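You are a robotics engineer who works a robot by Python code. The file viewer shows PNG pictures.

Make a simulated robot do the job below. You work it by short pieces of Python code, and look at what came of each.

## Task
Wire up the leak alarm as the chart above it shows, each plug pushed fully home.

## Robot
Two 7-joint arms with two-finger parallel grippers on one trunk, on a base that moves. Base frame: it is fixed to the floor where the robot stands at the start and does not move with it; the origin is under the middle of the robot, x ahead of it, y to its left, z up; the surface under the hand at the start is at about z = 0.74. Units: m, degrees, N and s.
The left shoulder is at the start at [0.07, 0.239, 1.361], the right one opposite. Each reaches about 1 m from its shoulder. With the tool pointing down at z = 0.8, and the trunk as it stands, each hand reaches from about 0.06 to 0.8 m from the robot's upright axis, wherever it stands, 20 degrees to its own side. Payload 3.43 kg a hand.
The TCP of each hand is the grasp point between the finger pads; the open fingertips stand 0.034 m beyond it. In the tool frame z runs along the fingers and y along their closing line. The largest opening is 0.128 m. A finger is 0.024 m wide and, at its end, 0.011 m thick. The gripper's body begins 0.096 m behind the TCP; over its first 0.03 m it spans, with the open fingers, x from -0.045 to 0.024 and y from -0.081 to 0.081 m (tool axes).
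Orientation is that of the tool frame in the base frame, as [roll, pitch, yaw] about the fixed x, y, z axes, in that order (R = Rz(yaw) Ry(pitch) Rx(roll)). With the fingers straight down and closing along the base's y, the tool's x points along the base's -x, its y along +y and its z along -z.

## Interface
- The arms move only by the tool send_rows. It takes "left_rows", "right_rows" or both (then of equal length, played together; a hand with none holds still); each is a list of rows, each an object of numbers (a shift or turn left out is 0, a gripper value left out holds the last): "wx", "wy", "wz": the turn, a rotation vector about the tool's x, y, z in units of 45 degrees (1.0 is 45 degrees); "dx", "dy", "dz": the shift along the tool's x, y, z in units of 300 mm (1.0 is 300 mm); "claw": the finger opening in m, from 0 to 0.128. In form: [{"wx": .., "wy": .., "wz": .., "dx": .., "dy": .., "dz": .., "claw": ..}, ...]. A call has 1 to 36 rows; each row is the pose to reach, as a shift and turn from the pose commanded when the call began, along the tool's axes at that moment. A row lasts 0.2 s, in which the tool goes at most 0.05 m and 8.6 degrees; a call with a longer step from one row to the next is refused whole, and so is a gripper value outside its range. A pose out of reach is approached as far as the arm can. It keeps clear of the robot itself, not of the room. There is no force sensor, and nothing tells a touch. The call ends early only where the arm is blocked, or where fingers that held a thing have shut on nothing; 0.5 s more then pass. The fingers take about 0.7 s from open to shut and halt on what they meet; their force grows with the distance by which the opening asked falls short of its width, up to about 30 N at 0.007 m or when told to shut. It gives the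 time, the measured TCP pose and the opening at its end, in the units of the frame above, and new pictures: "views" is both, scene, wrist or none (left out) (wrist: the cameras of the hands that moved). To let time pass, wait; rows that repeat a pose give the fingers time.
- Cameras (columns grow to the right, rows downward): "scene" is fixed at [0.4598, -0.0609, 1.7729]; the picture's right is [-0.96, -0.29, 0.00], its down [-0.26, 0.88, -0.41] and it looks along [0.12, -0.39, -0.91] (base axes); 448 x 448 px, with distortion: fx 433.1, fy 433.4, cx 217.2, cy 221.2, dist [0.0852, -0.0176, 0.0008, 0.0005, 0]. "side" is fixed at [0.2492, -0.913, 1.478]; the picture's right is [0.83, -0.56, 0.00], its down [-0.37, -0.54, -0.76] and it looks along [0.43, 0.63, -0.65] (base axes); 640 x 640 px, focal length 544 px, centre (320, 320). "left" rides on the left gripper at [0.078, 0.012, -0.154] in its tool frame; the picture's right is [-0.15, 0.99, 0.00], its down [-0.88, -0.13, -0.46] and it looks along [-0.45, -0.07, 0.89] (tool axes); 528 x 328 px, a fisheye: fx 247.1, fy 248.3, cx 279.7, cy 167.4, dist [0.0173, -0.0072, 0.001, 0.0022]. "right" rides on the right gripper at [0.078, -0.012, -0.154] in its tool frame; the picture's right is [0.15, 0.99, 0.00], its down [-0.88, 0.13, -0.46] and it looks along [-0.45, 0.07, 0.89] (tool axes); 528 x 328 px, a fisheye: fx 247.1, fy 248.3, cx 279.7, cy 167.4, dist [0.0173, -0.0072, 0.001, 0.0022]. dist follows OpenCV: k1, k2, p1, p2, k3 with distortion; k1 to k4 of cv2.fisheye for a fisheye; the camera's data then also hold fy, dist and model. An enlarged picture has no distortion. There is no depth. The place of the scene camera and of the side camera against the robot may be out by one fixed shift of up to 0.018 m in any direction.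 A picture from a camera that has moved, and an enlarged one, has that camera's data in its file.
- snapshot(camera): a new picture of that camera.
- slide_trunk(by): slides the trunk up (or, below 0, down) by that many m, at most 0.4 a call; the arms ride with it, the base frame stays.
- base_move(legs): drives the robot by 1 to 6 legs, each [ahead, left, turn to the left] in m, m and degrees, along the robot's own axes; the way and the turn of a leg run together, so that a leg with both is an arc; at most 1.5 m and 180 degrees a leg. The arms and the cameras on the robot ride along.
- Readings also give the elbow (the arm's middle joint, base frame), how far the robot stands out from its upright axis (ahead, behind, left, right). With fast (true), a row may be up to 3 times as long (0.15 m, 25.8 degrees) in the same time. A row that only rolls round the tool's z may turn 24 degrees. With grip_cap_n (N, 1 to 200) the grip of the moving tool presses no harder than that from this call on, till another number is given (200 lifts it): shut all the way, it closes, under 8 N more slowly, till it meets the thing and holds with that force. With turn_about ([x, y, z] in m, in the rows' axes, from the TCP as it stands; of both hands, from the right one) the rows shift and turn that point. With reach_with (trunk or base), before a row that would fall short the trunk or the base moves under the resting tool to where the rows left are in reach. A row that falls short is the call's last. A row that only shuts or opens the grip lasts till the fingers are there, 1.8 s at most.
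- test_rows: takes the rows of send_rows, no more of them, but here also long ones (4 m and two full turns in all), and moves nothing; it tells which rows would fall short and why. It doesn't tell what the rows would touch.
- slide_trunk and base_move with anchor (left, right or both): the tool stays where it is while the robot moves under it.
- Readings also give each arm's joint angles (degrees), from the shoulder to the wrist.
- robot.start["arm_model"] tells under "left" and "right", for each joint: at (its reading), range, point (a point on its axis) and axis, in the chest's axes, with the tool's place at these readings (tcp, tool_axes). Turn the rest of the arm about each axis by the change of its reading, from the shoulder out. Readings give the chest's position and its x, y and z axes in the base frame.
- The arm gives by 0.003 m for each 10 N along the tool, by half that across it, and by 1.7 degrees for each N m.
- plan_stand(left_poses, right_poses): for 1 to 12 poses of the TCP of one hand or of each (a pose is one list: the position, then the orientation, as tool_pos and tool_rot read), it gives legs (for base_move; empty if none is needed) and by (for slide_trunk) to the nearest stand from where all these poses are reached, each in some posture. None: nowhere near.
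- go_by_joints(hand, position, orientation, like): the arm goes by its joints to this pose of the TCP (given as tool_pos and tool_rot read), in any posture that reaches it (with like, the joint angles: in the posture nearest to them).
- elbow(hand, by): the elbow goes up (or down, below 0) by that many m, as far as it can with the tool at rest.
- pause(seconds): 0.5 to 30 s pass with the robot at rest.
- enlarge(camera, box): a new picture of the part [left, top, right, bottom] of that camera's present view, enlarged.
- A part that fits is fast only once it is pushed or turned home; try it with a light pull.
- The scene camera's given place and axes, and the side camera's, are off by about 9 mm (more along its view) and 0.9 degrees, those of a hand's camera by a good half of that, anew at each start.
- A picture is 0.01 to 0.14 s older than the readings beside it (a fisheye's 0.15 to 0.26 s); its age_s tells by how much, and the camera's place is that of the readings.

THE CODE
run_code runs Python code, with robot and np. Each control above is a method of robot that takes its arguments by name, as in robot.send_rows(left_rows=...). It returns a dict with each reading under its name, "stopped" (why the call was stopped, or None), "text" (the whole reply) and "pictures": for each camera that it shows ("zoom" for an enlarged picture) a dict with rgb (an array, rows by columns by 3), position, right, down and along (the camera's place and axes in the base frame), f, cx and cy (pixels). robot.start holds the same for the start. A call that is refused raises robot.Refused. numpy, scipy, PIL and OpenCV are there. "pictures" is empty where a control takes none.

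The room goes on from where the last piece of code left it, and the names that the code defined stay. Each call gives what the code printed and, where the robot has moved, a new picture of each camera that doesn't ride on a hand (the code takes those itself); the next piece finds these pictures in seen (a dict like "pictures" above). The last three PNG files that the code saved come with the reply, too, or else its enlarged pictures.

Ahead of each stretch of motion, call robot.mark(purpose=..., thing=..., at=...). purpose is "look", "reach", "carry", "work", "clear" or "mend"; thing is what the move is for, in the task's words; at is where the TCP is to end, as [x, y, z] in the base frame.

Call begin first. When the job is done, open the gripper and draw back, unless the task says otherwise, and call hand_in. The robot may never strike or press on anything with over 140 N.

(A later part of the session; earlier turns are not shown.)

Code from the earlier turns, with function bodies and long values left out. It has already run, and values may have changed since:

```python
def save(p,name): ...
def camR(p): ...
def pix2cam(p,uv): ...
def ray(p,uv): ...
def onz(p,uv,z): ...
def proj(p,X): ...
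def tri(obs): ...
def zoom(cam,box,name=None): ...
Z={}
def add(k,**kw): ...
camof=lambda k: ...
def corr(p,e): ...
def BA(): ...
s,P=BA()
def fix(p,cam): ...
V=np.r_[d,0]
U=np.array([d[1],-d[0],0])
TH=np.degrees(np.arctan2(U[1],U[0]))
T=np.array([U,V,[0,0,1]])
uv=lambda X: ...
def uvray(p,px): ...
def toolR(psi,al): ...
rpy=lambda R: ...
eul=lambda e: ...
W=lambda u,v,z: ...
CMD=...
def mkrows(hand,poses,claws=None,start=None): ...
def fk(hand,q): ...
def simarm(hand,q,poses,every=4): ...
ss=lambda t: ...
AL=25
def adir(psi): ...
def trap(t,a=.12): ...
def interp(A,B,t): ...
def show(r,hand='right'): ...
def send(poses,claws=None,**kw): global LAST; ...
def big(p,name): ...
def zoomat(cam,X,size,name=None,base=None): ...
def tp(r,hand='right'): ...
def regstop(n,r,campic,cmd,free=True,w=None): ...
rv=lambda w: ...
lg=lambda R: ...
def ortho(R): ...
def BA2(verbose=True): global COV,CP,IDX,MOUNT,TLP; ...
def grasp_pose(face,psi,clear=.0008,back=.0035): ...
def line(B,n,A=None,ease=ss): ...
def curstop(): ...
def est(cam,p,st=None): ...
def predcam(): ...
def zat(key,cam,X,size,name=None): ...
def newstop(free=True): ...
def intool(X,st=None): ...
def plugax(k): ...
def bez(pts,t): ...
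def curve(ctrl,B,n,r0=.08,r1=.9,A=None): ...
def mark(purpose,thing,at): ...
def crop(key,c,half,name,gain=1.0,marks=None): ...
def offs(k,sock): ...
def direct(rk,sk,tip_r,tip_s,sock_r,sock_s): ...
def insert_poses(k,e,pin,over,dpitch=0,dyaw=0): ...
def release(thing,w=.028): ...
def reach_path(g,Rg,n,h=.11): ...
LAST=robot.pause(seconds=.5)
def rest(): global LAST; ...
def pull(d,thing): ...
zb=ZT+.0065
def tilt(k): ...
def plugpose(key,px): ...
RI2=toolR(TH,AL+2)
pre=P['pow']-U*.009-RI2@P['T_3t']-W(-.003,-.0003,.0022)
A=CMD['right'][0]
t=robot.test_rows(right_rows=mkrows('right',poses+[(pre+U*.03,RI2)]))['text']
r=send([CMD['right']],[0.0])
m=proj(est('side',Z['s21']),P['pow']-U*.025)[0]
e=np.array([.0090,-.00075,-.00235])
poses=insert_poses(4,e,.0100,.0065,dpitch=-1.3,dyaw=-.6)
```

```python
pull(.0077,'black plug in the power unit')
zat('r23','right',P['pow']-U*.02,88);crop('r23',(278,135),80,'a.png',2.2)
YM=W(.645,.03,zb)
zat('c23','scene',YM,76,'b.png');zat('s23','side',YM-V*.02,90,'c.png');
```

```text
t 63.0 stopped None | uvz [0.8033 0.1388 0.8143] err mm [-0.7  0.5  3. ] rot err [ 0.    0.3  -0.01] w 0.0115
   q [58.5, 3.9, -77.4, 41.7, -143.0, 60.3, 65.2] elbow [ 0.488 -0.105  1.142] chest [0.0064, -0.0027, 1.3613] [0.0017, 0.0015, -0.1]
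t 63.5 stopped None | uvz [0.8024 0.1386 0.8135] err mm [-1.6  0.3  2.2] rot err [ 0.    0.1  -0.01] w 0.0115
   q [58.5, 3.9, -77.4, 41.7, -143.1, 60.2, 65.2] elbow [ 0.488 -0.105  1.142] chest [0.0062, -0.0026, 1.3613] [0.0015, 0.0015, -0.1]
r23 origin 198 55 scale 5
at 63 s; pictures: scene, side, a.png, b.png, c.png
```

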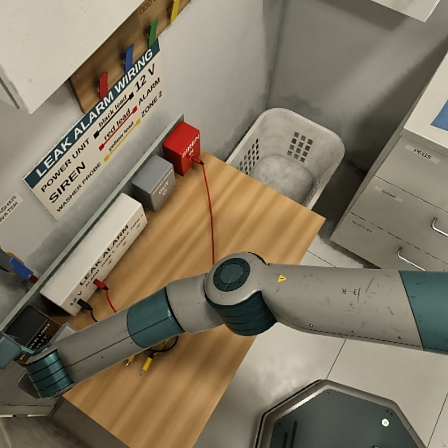

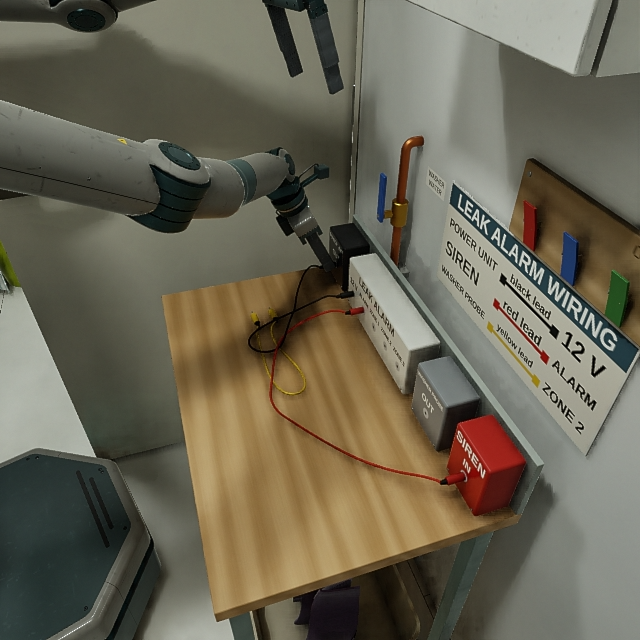

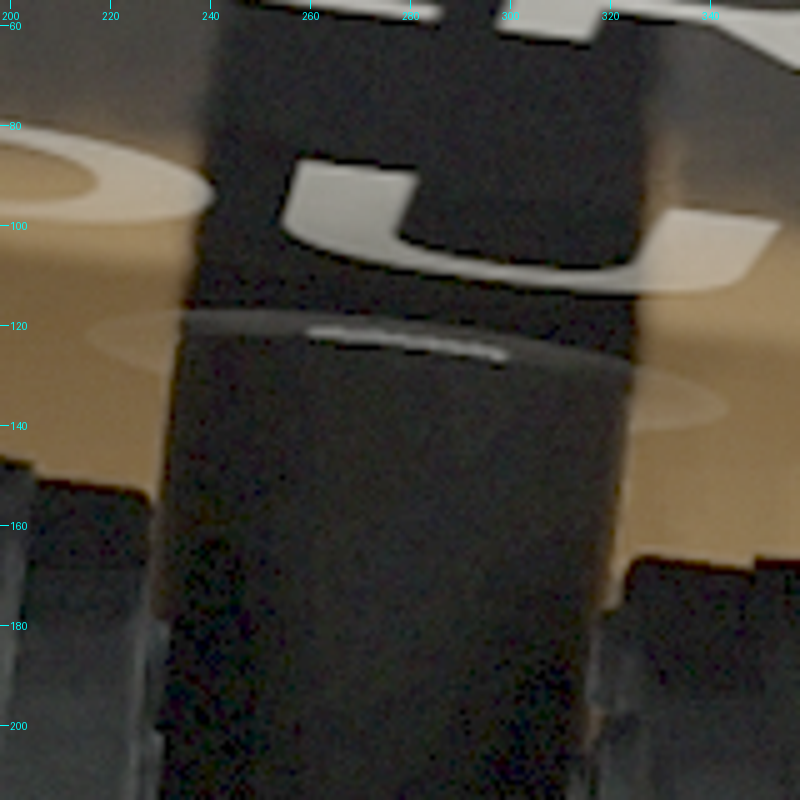

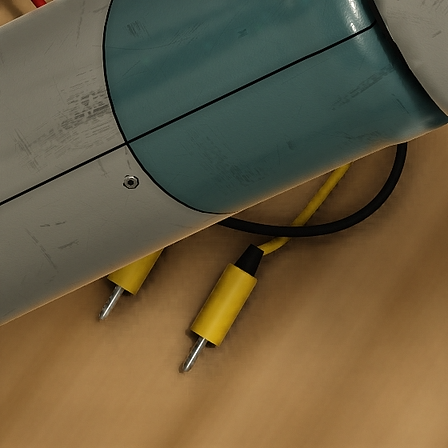

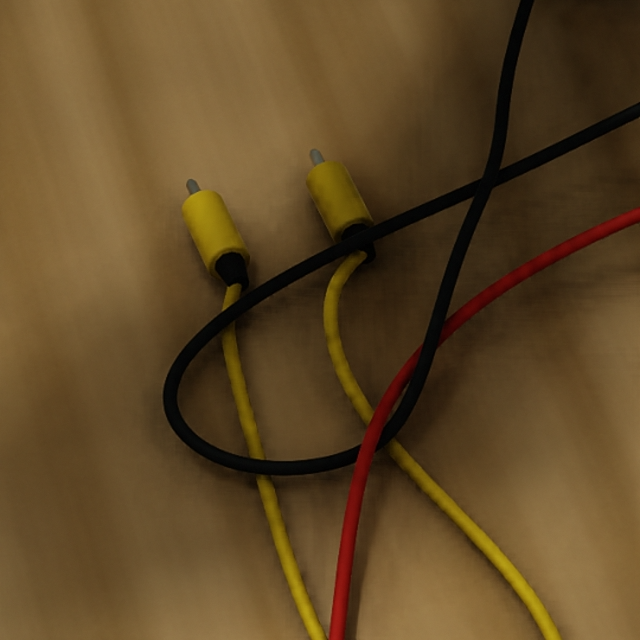

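```python
XY1,aY1=plugpose('c23',[(185,372),(205,338),(243,275),(257,249)])
plugpose('c23',[(102,320),(121,286)])
plugpose('s23',[(190,181),(233,278)]);plugpose('s23',[(314,151),(359,248)])
XY2,aY2=plugpose('l_yel',[(361,361),(321,357),(238,351),(210,349)]);plugpose('l_yel',[(361,237),(319,233),(232,225),(204,222)])
plugpose('c_1',[(317,348),(352,287)]);plugpose('c_1',[(360,374),(394,312)])
sd=est('side',Z['s23']);sc=est('scene',Z['c23'])
cs=np.array([(640,108),(560,149),(490,183),(420,212),(352,243),(290,275),(232,313),(190,352),(170,400)],float)
cs=np.concatenate([np.linspace(a,b,20) for a,b in zip(cs,cs[1:])])
for px in [(218,220),(290,231),(370,205)]:
    best=min((tri([(sc,px),(sd,q)]) for q in cs),key=lambda t:t[1][0]);print(uv(best[0])[0],best[1])
for px in [(510,60),(497,150),(470,225),(440,310)]: print(px,[uv(onz(sd,px,z))[0].round(3).tolist() for z in (.743,.76,.775)])
```

```text
c23 [[0.6243, 0.082], [0.6251, 0.0679], [0.6264, 0.0412], [0.6275, 0.0304]] 93.6 [0.0141 0.0267 0.0109]
c23 [[0.6625, 0.0836], [0.6638, 0.0697]] 95.6 [0.014]
s23 [[0.6237, 0.0821], [0.6258, 0.0348]] 92.5 [0.0474]
s23 [[0.6625, 0.0845], [0.664, 0.0365]] 91.8 [0.048]
l_yel [[0.6625, 0.0824], [0.6631, 0.0685], [0.665, 0.0399], [0.6657, 0.0302]] 93.5 [0.0139 0.0287 0.0097]
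l_yel [[0.6242, 0.0805], [0.6249, 0.0665], [0.6265, 0.0375], [0.6268, 0.0283]] 92.9 [0.014  0.029  0.0093]
c_1 [[0.6619, 0.0824], [0.6662, 0.0323]] 94.9 [0.0503]
c_1 [[0.6236, 0.0801], [0.6283, 0.0302]] 95.3 [0.0502]
[0.6464 0.0297 0.7492] [0.0002, 0.0002]
[0.6204 0.018  0.7467] [0.0001, 0.0001]
[ 0.5998 -0.0067  0.7476] [0.0001, 0.0001]
(510, 60) [[0.732, 0.113, 0.743], [0.727, 0.092, 0.76], [0.722, 0.073, 0.775]]
(497, 150) [[0.716, 0.072, 0.743], [0.711, 0.051, 0.76], [0.706, 0.033, 0.775]]
(470, 225) [[0.699, 0.04, 0.743], [0.694, 0.021, 0.76], [0.689, 0.003, 0.775]]
(440, 310) [[0.68, 0.006, 0.743], [0.676, -0.013, 0.76], [0.671, -0.029, 0.775]]
at 63 s; pictures: none, as the robot has not moved
```

```python
psi=TH+93.0;face=W(.6631,.069,zb)
g,Rg=grasp_pose(face,psi,clear=.0006,back=.004);g=g-W(-.0028,0,.0028)
A=CMD['right'][0]
poses=curve([A+[0,0,.10]-U*.03,g+[0,0,.13]+V*.02,g+[0,0,.05]+V*.003],(g,Rg),19,r0=.08,r1=.88);print(uv([p for p,R in poses]).round(3))
t=robot.test_rows(right_rows=mkrows('right',poses))['text'];print(t)
assert t.startswith('every')
simarm('right',LAST['right_joint angles'],poses)
```

```text
max step 0.021 8.2 top 0.879
[[0.803 0.138 0.815]
 [0.799 0.138 0.824]
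 [0.792 0.136 0.839]
 [0.78  0.131 0.855]
 [0.766 0.123 0.867]
 [0.751 0.114 0.875]
 [0.736 0.104 0.879]
 [0.722 0.094 0.879]
 [0.709 0.084 0.875]
 [0.697 0.074 0.868]
 [0.687 0.066 0.858]
 [0.68  0.058 0.846]
 [0.674 0.052 0.833]
 [0.671 0.047 0.818]
 [0.668 0.043 0.804]
 [0.668 0.041 0.79 ]
 [0.667 0.04  0.781]
 [0.667 0.04  0.775]
 [0.667 0.04  0.773]]
every row is in reach
0 [  59.    3.  -77.   38. -142.   59.   63.] elbow [ 0.486 -0.094  1.144] wrist [0.701 0.139 1.027]
4 [  59.   16.  -78.   66. -140.   66.   60.] elbow [ 0.507 -0.188  1.151] wrist [0.666 0.101 1.08 ]
8 [  59.   30.  -83.   84. -129.   57.   31.] elbow [ 0.506 -0.29   1.165] wrist [0.637 0.012 1.088]
12 [  59.   34.  -88.   80. -107.   47.  -15.] elbow [ 0.499 -0.321  1.168] wrist [ 0.653 -0.046  1.047]
16 [ 56.  31. -88.  69. -94.  46. -45.] elbow [ 0.491 -0.302  1.144] wrist [ 0.673 -0.059  0.995]
18 [ 55.  30. -87.  68. -94.  46. -46.] elbow [ 0.49 -0.3   1.14] wrist [ 0.673 -0.06   0.987]
at 63 s; pictures: scene, side
```

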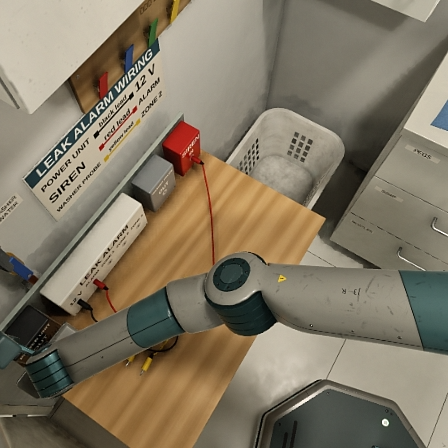

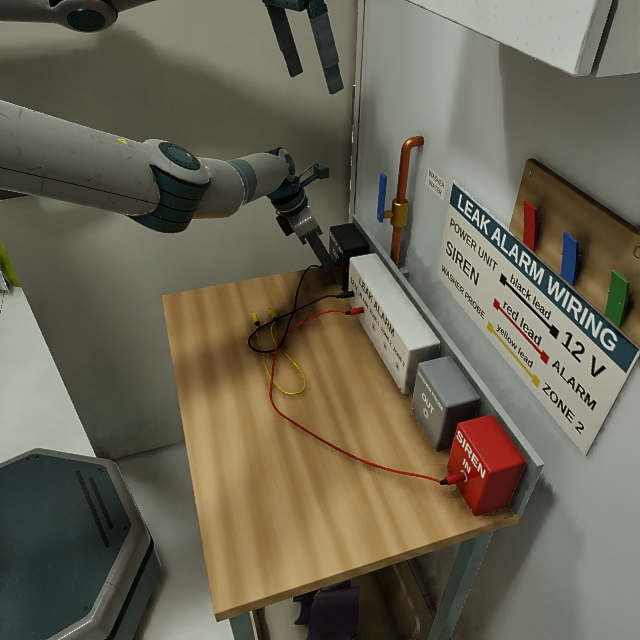

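```python
release('black plug in the power unit',.025)
mark('reach','first plug of the yellow lead',g)
send(poses);rest()
zat('r24','right',face-adir(psi)*.02,100);crop('r24',(264,264),260,'a.png',1.4);zat('s24b','side',P['v12']+V*.02,106,'c.png');zat('c24','scene',YM,76,'b.png');
```

```text
t 64.8 stopped None | uvz [0.802  0.1381 0.8133] err mm [-2.  -0.2  2. ] rot err [ 0.    0.1  -0.01] w 0.0246
   q [58.4, 4.2, -77.4, 42.2, -143.2, 60.3, 65.4] elbow [ 0.491 -0.105  1.143] chest [0.0066, -0.0025, 1.3613] [0.0014, 0.0015, -0.1]
t 69.5 stopped None | uvz [0.6639 0.0392 0.7749] err mm [-3.6 -0.6  1.4] rot err [-0.   -0.    0.19] w 0.0246
   q [55.8, 31.3, -89.0, 71.1, -95.4, 45.2, -42.9] elbow [ 0.493 -0.31   1.148] chest [0.0065, -0.0014, 1.3608] [0.0014, 0.0015, -0.1]
r24 origin 4 4 scale 1
at 70 s; pictures: scene, side, a.png, c.png, b.png
```

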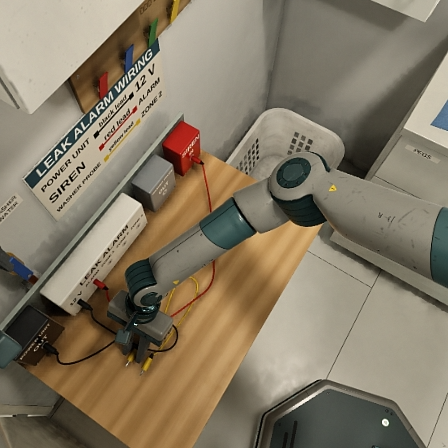

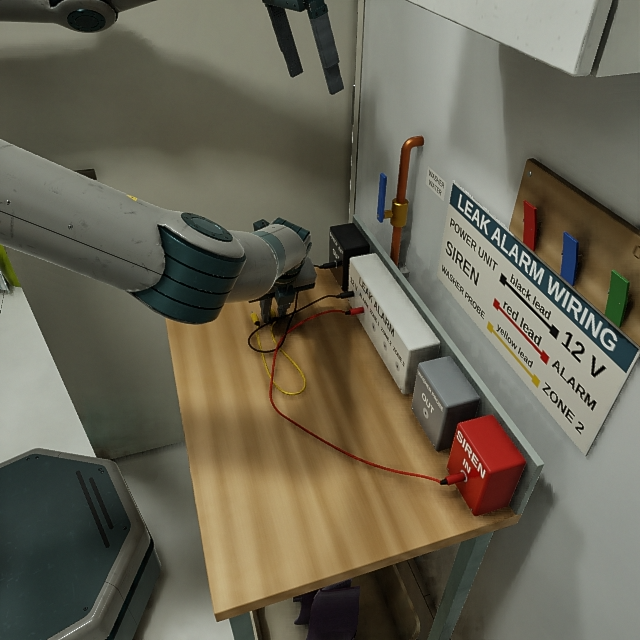

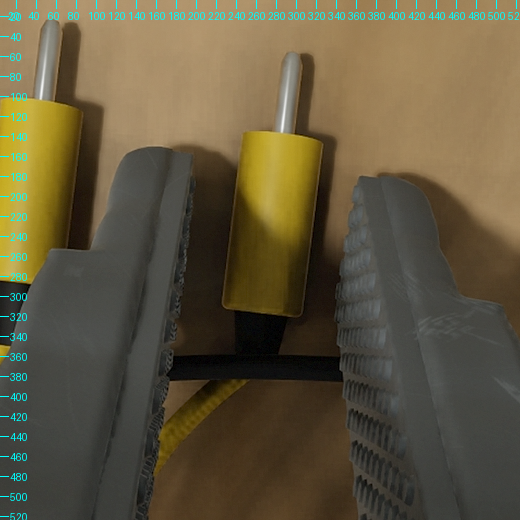

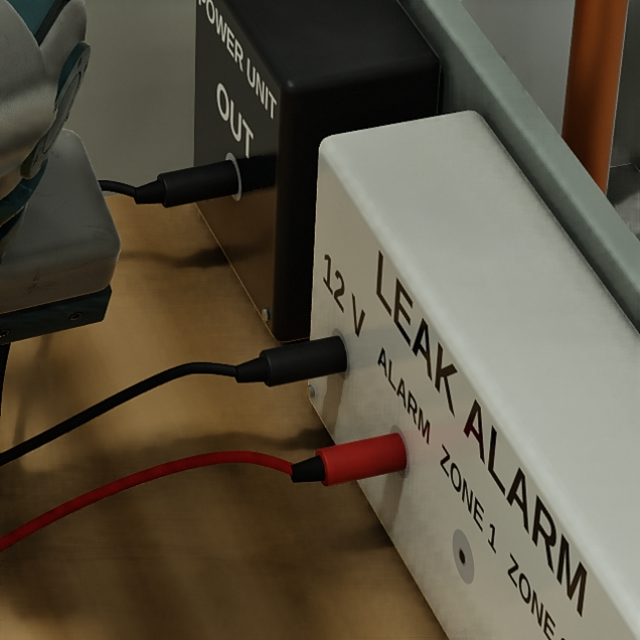

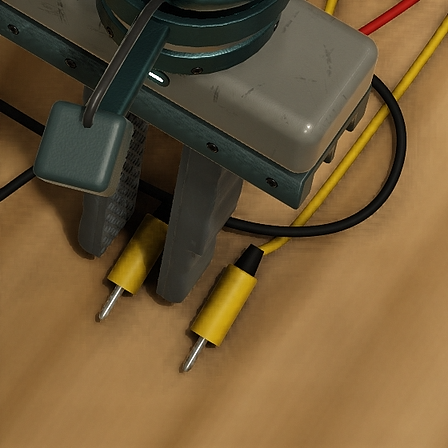

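```python
RI1=toolR(TH,AL+1.5)
pre=P['z2']-U*.009-RI1@P['T_1t']-W(-.0028,.0004,.0025)
A=CMD['right'][0]
poses=curve([A+[0,0,.035]+V*.06,A+[0,0,.17]+V*.03,pre-U*.11+[0,0,.07]-V*.01,pre-U*.045+[0,0,.003]],(pre,RI1),22,r0=.2,r1=.9)
print(uv([p for p,R in poses]).round(3))
t=robot.test_rows(right_rows=mkrows('right',poses+[(pre+U*.03,RI1)]))['text'];print(t)
assert t.startswith('every')
r=send([CMD['right']],[0.0])
assert .009<r['right_gripper_width']<.0135
mark('carry','yellow plug to the ZONE 2 socket',pre)
send(poses);rest();pic=newstop()
zat('r25','right',P['z2']-U*.025,88,'a.png');zat('s25','side',P['z2']-V*.0,106)
m=proj(est('side',Z['s25']),P['z2']-U*.027)[0];crop('s25',m,100,'c.png',1.4);crop('r25',(285,135),80,'b.png',1.6)
```

```text
max step 0.025 8.1 top 0.873
[[ 0.667  0.042  0.775]
 [ 0.667  0.047  0.779]
 [ 0.667  0.054  0.786]
 [ 0.667  0.06   0.799]
 [ 0.668  0.062  0.816]
 [ 0.668  0.057  0.833]
 [ 0.669  0.047  0.848]
 [ 0.671  0.031  0.86 ]
 [ 0.674  0.011  0.868]
 [ 0.677 -0.012  0.873]
 [ 0.682 -0.036  0.873]
 [ 0.689 -0.06   0.871]
 [ 0.697 -0.082  0.865]
 [ 0.706 -0.102  0.856]
 [ 0.717 -0.118  0.847]
 [ 0.729 -0.13   0.837]
 [ 0.742 -0.138  0.827]
 [ 0.756 -0.142  0.819]
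 [ 0.767 -0.143  0.814]
 [ 0.774 -0.143  0.812]
 [ 0.779 -0.143  0.812]
 [ 0.78  -0.143  0.812]]
every row is in reach
t 70.5 stopped None | uvz [0.6658 0.0398 0.7766] err mm [-1.7 -0.   3.1] rot err [-0.    0.09  0.23] w 0.0116
   q [55.8, 31.2, -88.9, 70.8, -95.2, 45.2, -43.1] elbow [ 0.492 -0.308  1.146] chest [0.0064, -0.0014, 1.3608] [0.0014, 0.0015, -0.1]
t 75.2 stopped None | uvz [ 0.7795 -0.1428  0.8127] err mm [-0.9  0.2  1.1] rot err [-0.09  0.3   0.15] w 0.0116
   q [50.0, 41.3, -75.6, 79.4, -142.2, 58.7, 65.3] elbow [ 0.467 -0.386  1.145] chest [0.0069, -0.0032, 1.3598] [0.0014, 0.0015, -0.1]
stop 13
s25 origin 138 238 scale 4
r25 origin 205 55 scale 5
at 76 s; pictures: scene, side, a.png, c.png, b.png
```

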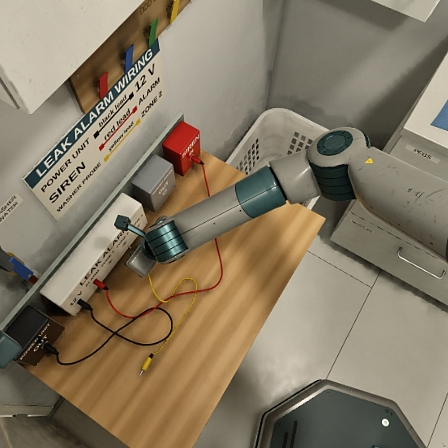

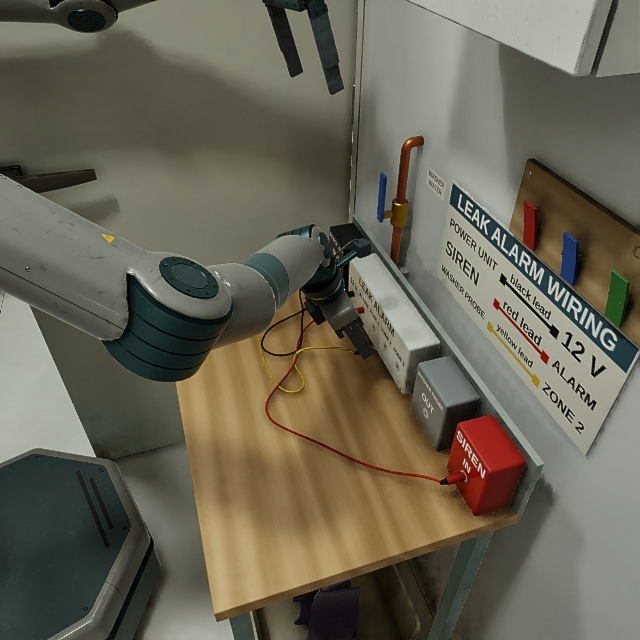

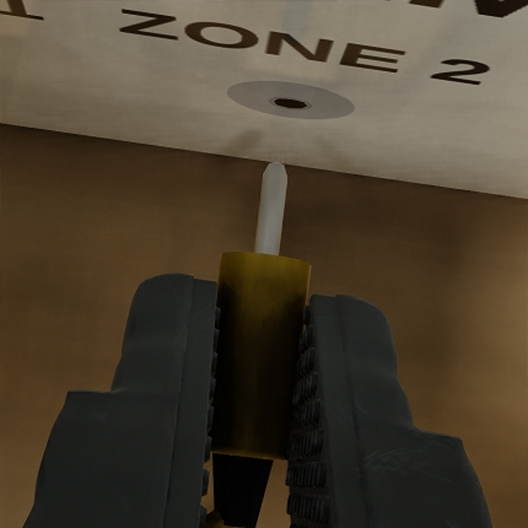

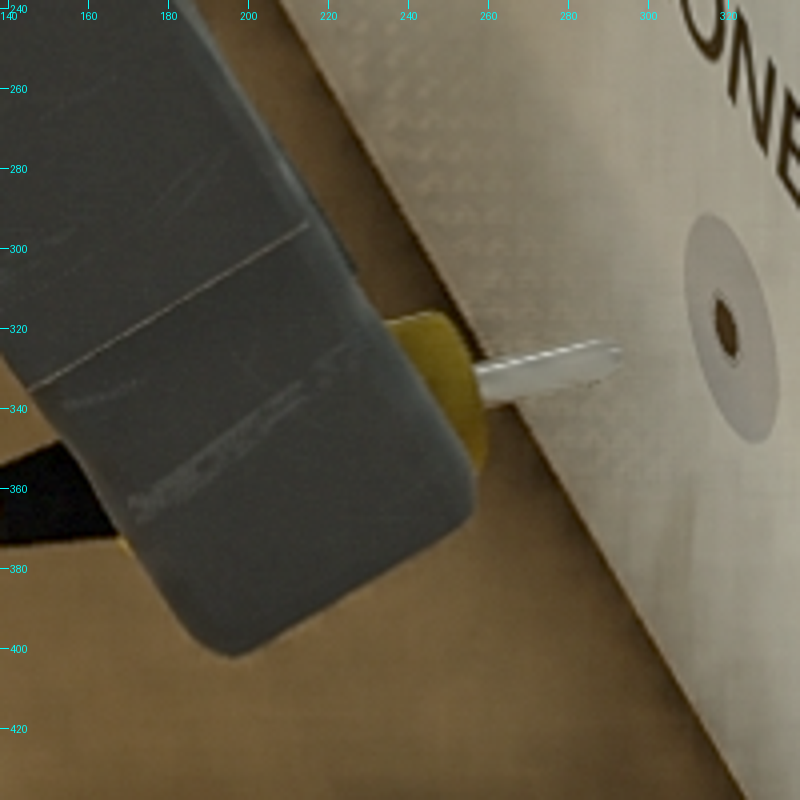

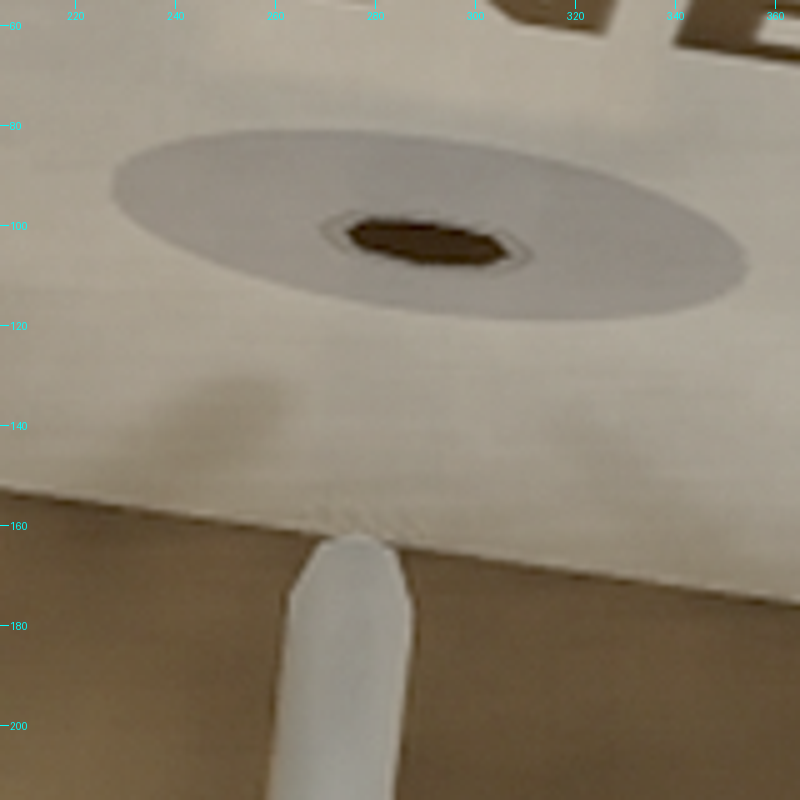

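```python
add('r25',T_5t=(277,162.5),z2=(290.3,103.3),padFm=(217,281),padFp=(311,294),T_5b=(238,526))
add('s25',T_5t=(293,326.5),z2=(319.2,320),T_5b=(136,364.5))
BA2();e=offs(5,'z2')
direct('r25','s25',(277,162.5),(293,326.5),(290.3,103.3),(319.2,320))
tilt(5)
```

```text
rms 0.39 [('c_2', 'siL', array([ 1.5, -0.6])), ('r4a', 'powL', array([0.1, 1.3])), ('s2', 'padFp', array([ 0.2, -1.2]))]
mount [-3.6  3.1 -2.1] [ 0.16 -0.11  0.82] off uvz [-2.6  0.3  2.6] [0.   0.11 0.05] pad [-0.2118  0.9283]
 stop 4 [-3.4  0.2  2.6] [ 0.07  0.28 -0.1 ] 0.0117
 stop 10 [-2.4  1.1  2.4] [-0.14  0.09  0.01] 0.0115
 stop 11 [-3.1 -0.1  2.3] [-0.1  -0.02  0.06] 0.0115
 stop 12 [-2.4 -0.   2.8] [ 0.1  -0.02  0.11] 0.0115
 stop 13 [-2.3  0.6  2.4] [-0.04  0.29  0.12] 0.0115
socket - tip uvz mm [ 8.34 -0.78  1.1 ]
direct [ 8.35 -0.82  1.06] [0.0, 0.0] [0.0, 0.0]
len 0.0522487319343337 pitch 0.06575868997955603 yaw 0.8190985729821987 tip [ 43.4763   0.137  -30.343 ]
at 76 s; pictures: none, as the robot has not moved
```

```python
e=np.array([.00835,-.0008,.0011])
poses=insert_poses(5,e,.0144,.007,dpitch=0,dyaw=-.5)
mark('work','push the yellow plug home in ZONE 2',poses[-1][0])
send(poses);rest();show(LAST)
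zat('r26','right',P['z2']-U*.012,88,'a.png');zat('s26','side',P['z2'],106);crop('s26',(305,325),50,'b.png',1.6);crop('r26',(278,135),80,'c.png',2.0)
```

```text
t 77.6 stopped None | uvz [ 0.8017 -0.1418  0.8145] err mm [-8.4  1.6  1.8] rot err [-0.08  1.1   0.25] w 0.0116
   q [51.6, 39.1, -75.1, 73.2, -139.1, 57.4, 61.0] elbow [ 0.473 -0.367  1.15 ] chest [0.0043, -0.0019, 1.3608] [0.0012, 0.0016, -0.1]
t 78.1 stopped None | uvz [ 0.8017 -0.1418  0.8146] err mm [-8.4  1.6  1.9] rot err [-0.08  1.1   0.25] w 0.0116
   q [51.6, 39.0, -75.1, 73.1, -139.0, 57.5, 61.0] elbow [ 0.476 -0.367  1.149] chest [0.0041, -0.0019, 1.3608] [0.0013, 0.0015, -0.1]
s26 origin 255 275 scale 8
r26 origin 198 55 scale 5
at 78 s; pictures: scene, side, a.png, b.png, c.png
```

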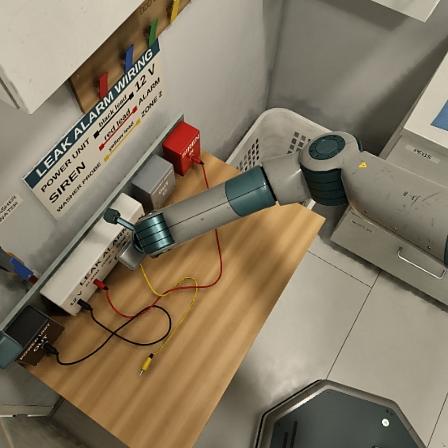

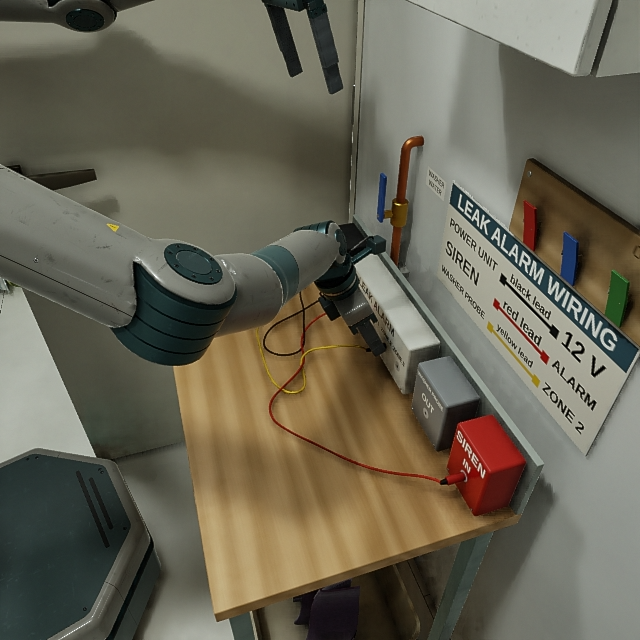

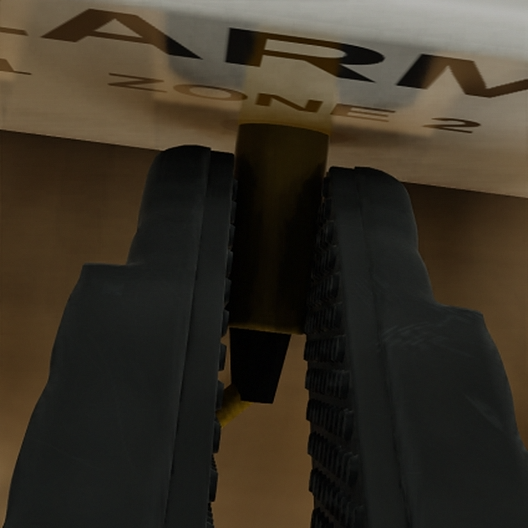

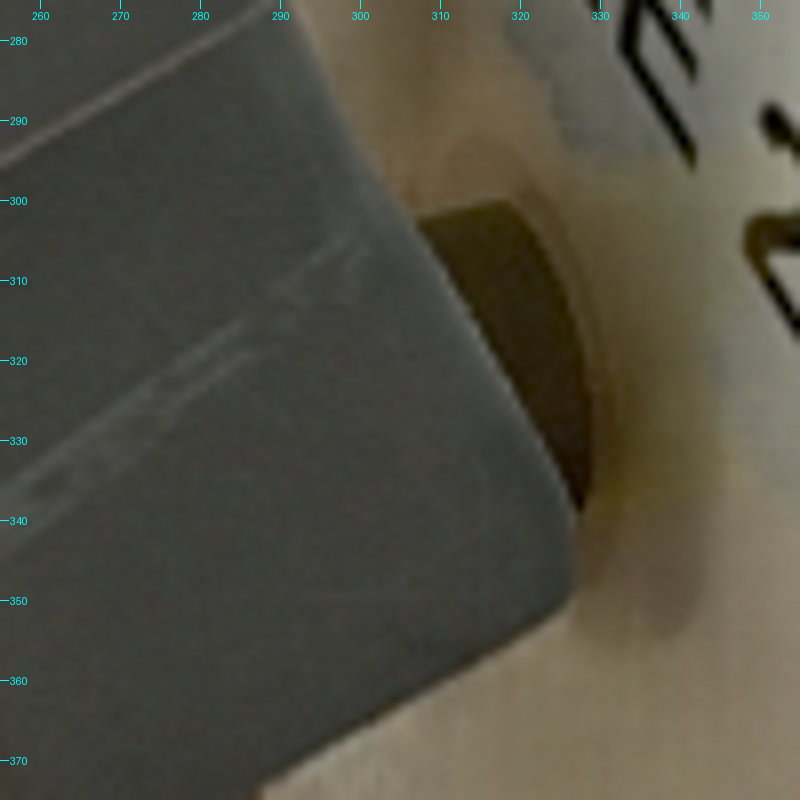

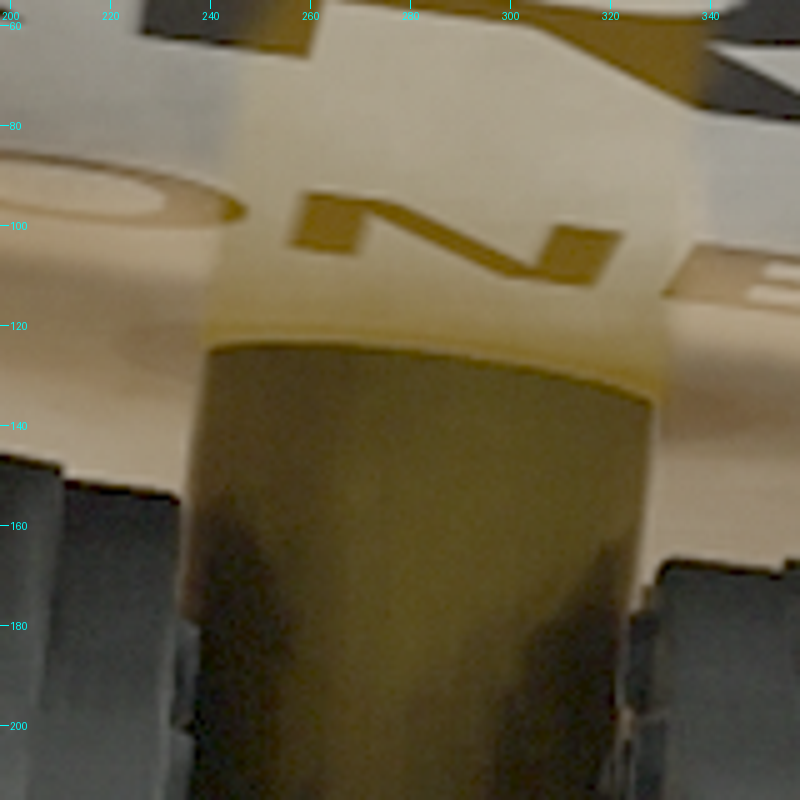

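```python
pull(.0084,'yellow plug in ZONE 2')
zat('r27','right',P['z2']-U*.02,88);crop('r27',(278,135),80,'a.png',2.0)
zat('c27','scene',YM,76,'b.png');zoom('scene',[100,255,230,385],'c.png');
```

```text
t 78.8 stopped None | uvz [ 0.8012 -0.1418  0.8141] err mm [-0.5  1.5  1.4] rot err [0.   0.2  0.29] w 0.0116
   q [51.1, 39.7, -75.0, 74.9, -140.7, 57.5, 62.5] elbow [ 0.47  -0.37   1.149] chest [0.0083, -0.0026, 1.3595] [0.0018, 0.0014, -0.1]
t 79.3 stopped None | uvz [ 0.8004 -0.1424  0.8141] err mm [-1.3  1.   1.4] rot err [0.09 0.1  0.34] w 0.0116
   q [51.0, 39.7, -75.0, 74.9, -140.8, 57.3, 62.5] elbow [ 0.471 -0.371  1.145] chest [0.0081, -0.0025, 1.3595] [0.0015, 0.0015, -0.1]
r27 origin 198 55 scale 5
at 79 s; pictures: scene, side, a.png, b.png, c.png
```

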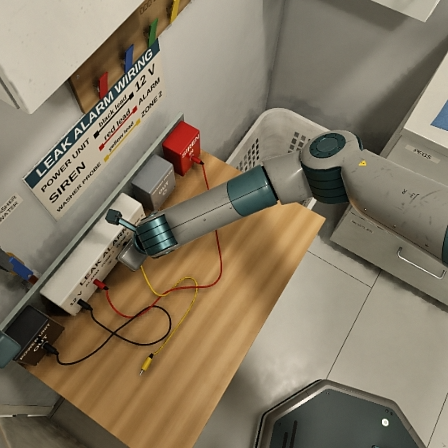

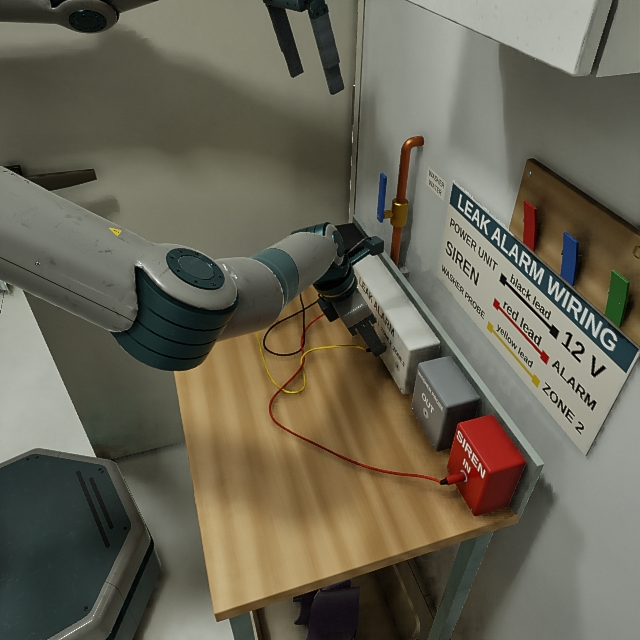

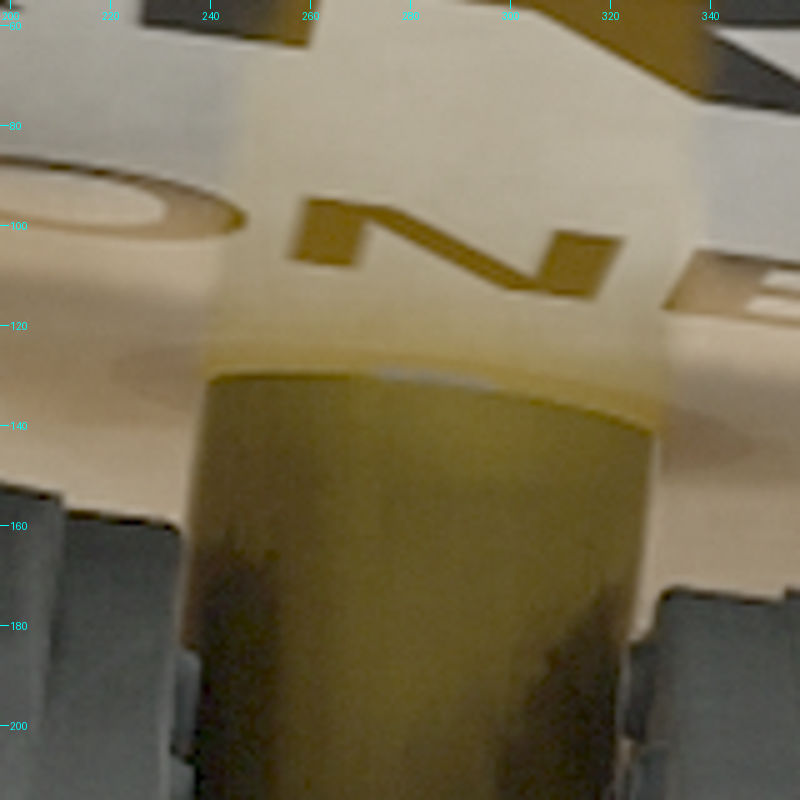

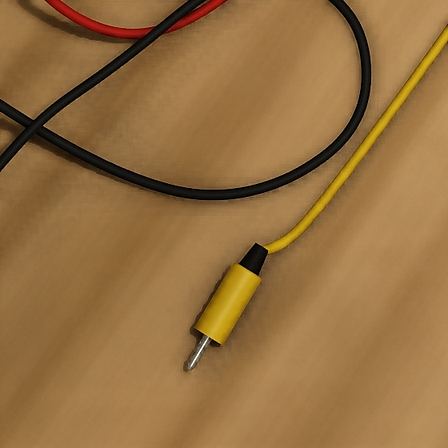

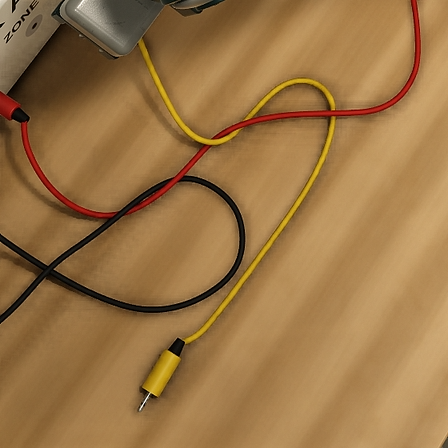

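```python
X,a=plugpose('c27',[(189,370),(209,336),(248,272),(261,246)])
psi=TH+a-.3;face=T.T@X[1]-W(.0005,.0009,0)
g,Rg=grasp_pose(face,psi,clear=.0006,back=.004);g=g-W(-.0028,0,.0026)
A=CMD['right'][0]
poses=curve([A+[0,0,.10]-U*.025,g+[0,0,.14],g+[0,0,.05]],(g,Rg),19,r0=.08,r1=.88);print(uv([p for p,R in poses]).round(3))
t=robot.test_rows(right_rows=mkrows('right',poses))['text'];print(t)
assert t.startswith('every')
release('yellow plug in ZONE 2')
mark('reach','second plug of the yellow lead',g)
send(poses);rest()
zat('r28','right',face-adir(psi)*.012,88);crop('r28',(264,264),260,'a.png',1.4);zat('s28b','side',P['z2']+V*.04,106,'c.png');
```

```text
c27 [[0.6252, 0.0816], [0.6261, 0.0675], [0.6272, 0.0403], [0.6287, 0.0297]] 93.8 [0.0141 0.0272 0.0107]
max step 0.029 8.2 top 0.883
[[ 0.801 -0.143  0.816]
 [ 0.797 -0.142  0.826]
 [ 0.79  -0.137  0.84 ]
 [ 0.777 -0.126  0.857]
 [ 0.759 -0.11   0.87 ]
 [ 0.741 -0.09   0.879]
 [ 0.721 -0.069  0.883]
 [ 0.703 -0.048  0.883]
 [ 0.685 -0.028  0.879]
 [ 0.67  -0.01   0.872]
 [ 0.657  0.005  0.862]
 [ 0.647  0.017  0.85 ]
 [ 0.639  0.026  0.835]
 [ 0.634  0.032  0.82 ]
 [ 0.632  0.036  0.805]
 [ 0.63   0.037  0.79 ]
 [ 0.63   0.037  0.781]
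 [ 0.63   0.037  0.775]
 [ 0.63   0.037  0.774]]
every row is in reach
t 80.2 stopped None | uvz [ 0.7995 -0.1432  0.8145] err mm [-2.2  0.2  1.8] rot err [ 0.09  0.2  -0.16] w 0.0276
   q [51.0, 39.8, -74.9, 75.1, -140.9, 57.7, 63.1] elbow [ 0.471 -0.371  1.145] chest [0.0062, -0.0018, 1.36] [0.0013, 0.0015, -0.1]
t 84.2 stopped None | uvz [0.6285 0.0354 0.7761] err mm [-1.6 -2.   2.4] rot err [0.08 0.28 0.32] w 0.0276
   q [56.3, 34.0, -92.9, 78.9, -99.3, 42.5, -35.7] elbow [ 0.489 -0.329  1.153] chest [0.0066, -0.0022, 1.3604] [0.0014, 0.0015, -0.1]
r28 origin 4 4 scale 1
at 85 s; pictures: scene, side, a.png, c.png
```

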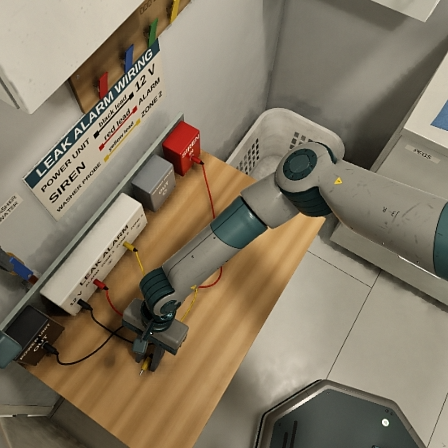

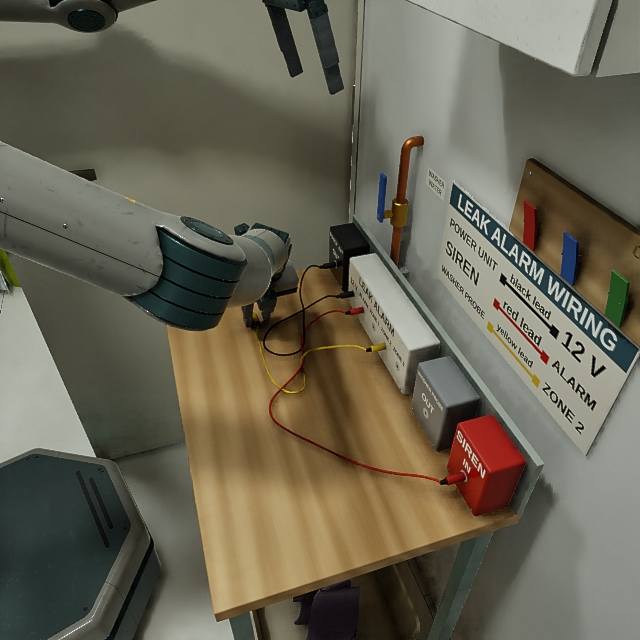

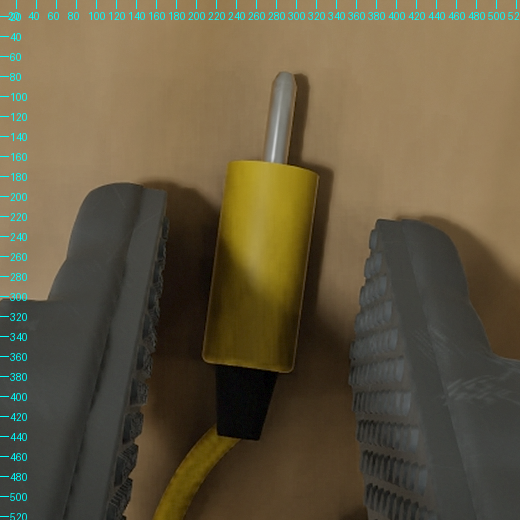

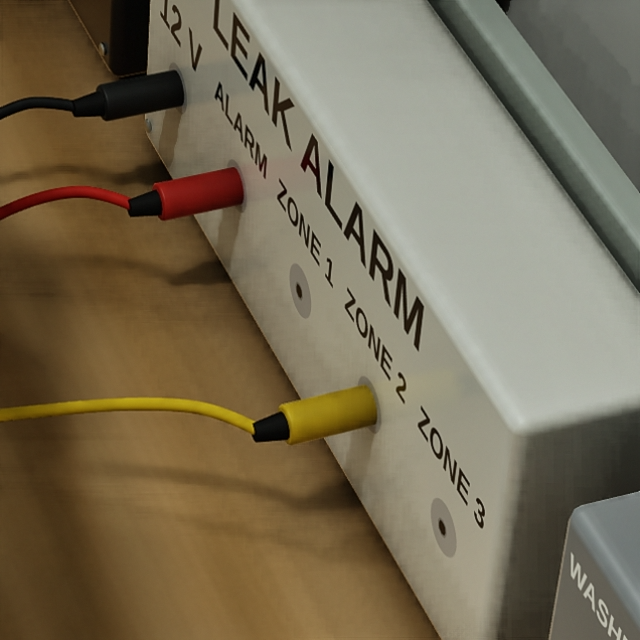

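```python
pre=P['probe']-U*.0105-RI1@P['T_1t']-W(-.0024,.001,.002)
A=CMD['right'][0]
poses=curve([A+[0,0,.13],pre-U*.12+[0,0,.07]+V*.02,pre-U*.05+[0,0,.003]],(pre,RI1),22,r0=.1,r1=.88)
print(uv([p for p,R in poses]).round(3))
t=robot.test_rows(right_rows=mkrows('right',poses+[(pre+U*.03,RI1)]))['text'];print(t)
assert t.startswith('every')
r=send([CMD['right']],[0.0])
assert .009<r['right_gripper_width']<.0135
mark('carry','yellow plug to the washer probe socket',pre)
send(poses);rest();pic=newstop()
zat('r29','right',P['probe']-U*.028,88,'a.png');zat('s29','side',P['probe'],106)
m=proj(est('side',Z['s29']),P['probe']-U*.028)[0];crop('s29',m,130,'c.png',1.4);crop('r29',(285,120),80,'b.png',1.6)
```

```text
max step 0.035 7.3 top 0.863
[[ 0.63   0.037  0.777]
 [ 0.63   0.036  0.787]
 [ 0.631  0.031  0.801]
 [ 0.632  0.019  0.818]
 [ 0.635 -0.003  0.835]
 [ 0.638 -0.031  0.848]
 [ 0.643 -0.063  0.856]
 [ 0.65  -0.097  0.861]
 [ 0.657 -0.131  0.863]
 [ 0.665 -0.165  0.862]
 [ 0.674 -0.196  0.859]
 [ 0.685 -0.224  0.854]
 [ 0.696 -0.249  0.848]
 [ 0.707 -0.269  0.841]
 [ 0.719 -0.286  0.834]
 [ 0.732 -0.298  0.827]
 [ 0.744 -0.306  0.821]
 [ 0.757 -0.311  0.816]
 [ 0.766 -0.312  0.813]
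 [ 0.773 -0.313  0.811]
 [ 0.777 -0.313  0.811]
 [ 0.778 -0.313  0.811]]
every row is in reach
t 85.3 stopped None | uvz [0.6284 0.0355 0.7756] err mm [-1.8 -1.9  1.9] rot err [0.18 0.28 0.12] w 0.0114
   q [56.2, 34.0, -92.9, 78.8, -99.2, 42.4, -35.8] elbow [ 0.49  -0.33   1.153] chest [0.0065, -0.0022, 1.3604] [0.0014, 0.0015, -0.1]
t 90.1 stopped None | uvz [ 0.7766 -0.3129  0.813 ] err mm [-1.6  0.1  2.1] rot err [0.18 0.2  0.18] w 0.0114
   q [47.2, 56.5, -76.3, 78.5, -132.8, 45.2, 53.9] elbow [ 0.42  -0.482  1.188] chest [0.0055, -0.0022, 1.3592] [0.0014, 0.0015, -0.1]
stop 14
s29 origin 94 216 scale 3
r29 origin 205 40 scale 5
at 91 s; pictures: scene, side, a.png, c.png, b.png
```

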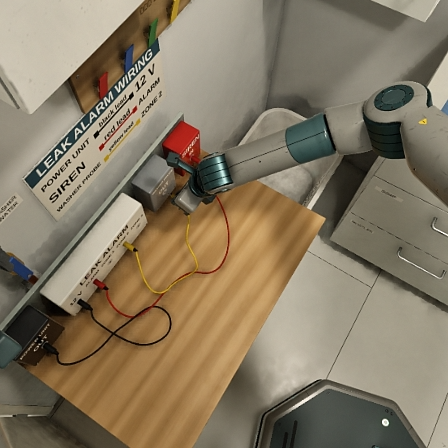

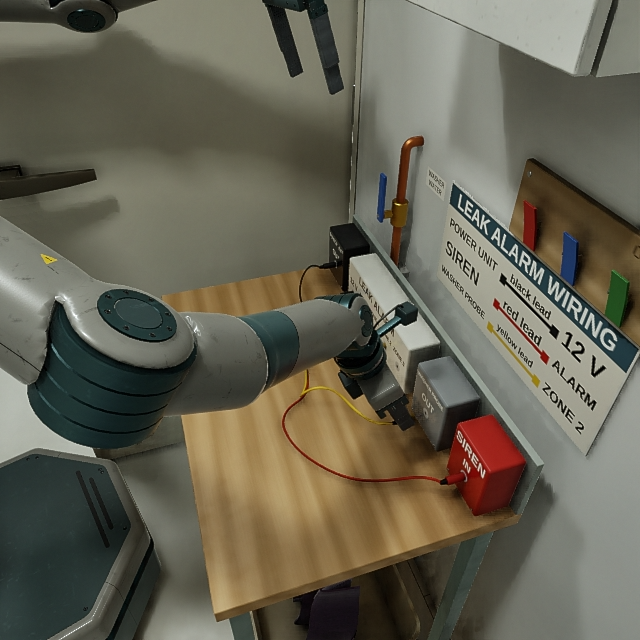

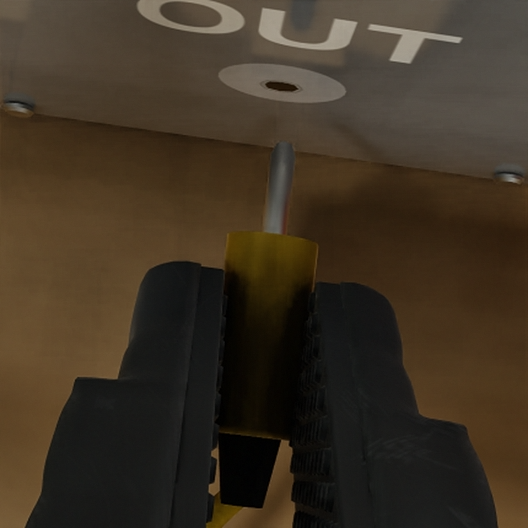

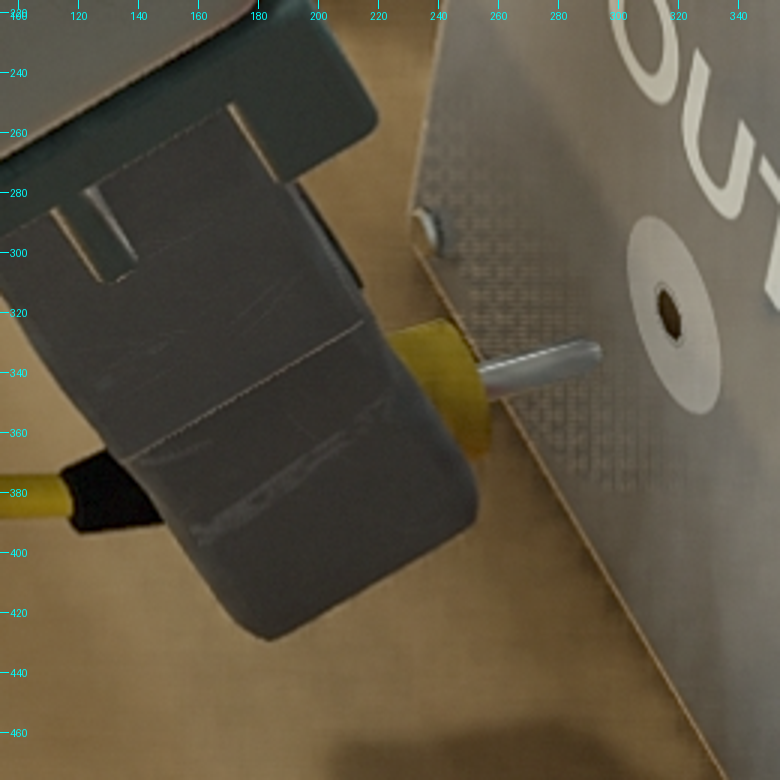

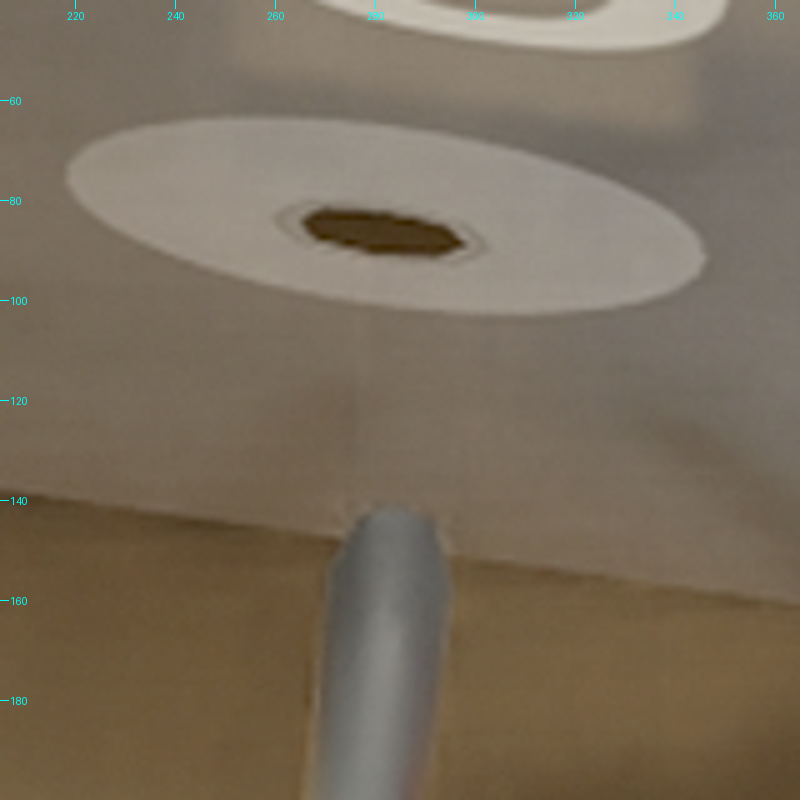

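```python
add('r29',T_6t=(284.8,142.3),probe=(281.6,86.4),padFm=(223,269),padFp=(317,282),T_6b=(242,506),prL=(18,109),prR=(509,179))
add('s29',T_6t=(293.7,332.7),probe=(317,320.5),T_6b=(117,382.5),prL=(236,292))
BA2();e=offs(6,'probe')
direct('r29','s29',(284.8,142.3),(293.7,332.7),(281.6,86.4),(317,320.5))
tilt(6)
```

```text
rms 0.39 [('c_2', 'siL', array([ 1.5, -0.7])), ('c_2', 'alarm', array([-1.3,  0.7])), ('r4a', 'powL', array([0. , 1.2]))]
mount [-3.6  3.1 -2. ] [ 0.15 -0.09  0.82] off uvz [-2.5  0.3  2.5] [0.02 0.12 0.06] pad [-0.22    0.9231]
 stop 10 [-2.7  1.2  2.2] [-0.13  0.1   0.01] 0.0115
 stop 11 [-3.2 -0.1  2.2] [-0.1  -0.01  0.06] 0.0115
 stop 12 [-2.5 -0.1  2.7] [ 0.11 -0.01  0.11] 0.0115
 stop 13 [-2.4  0.7  2.3] [-0.03  0.29  0.13] 0.0115
 stop 14 [-1.3 -0.6  2.6] [0.13 0.18 0.12] 0.0114
socket - tip uvz mm [7.73 1.42 0.43]
direct [7.65 1.44 0.63] [0.0, 0.0] [0.0, 0.0]
len 0.05227365809864411 pitch 0.8717475765009569 yaw 0.24571818829277098 tip [ 44.6263   0.0286 -30.3888]
at 91 s; pictures: none, as the robot has not moved
```

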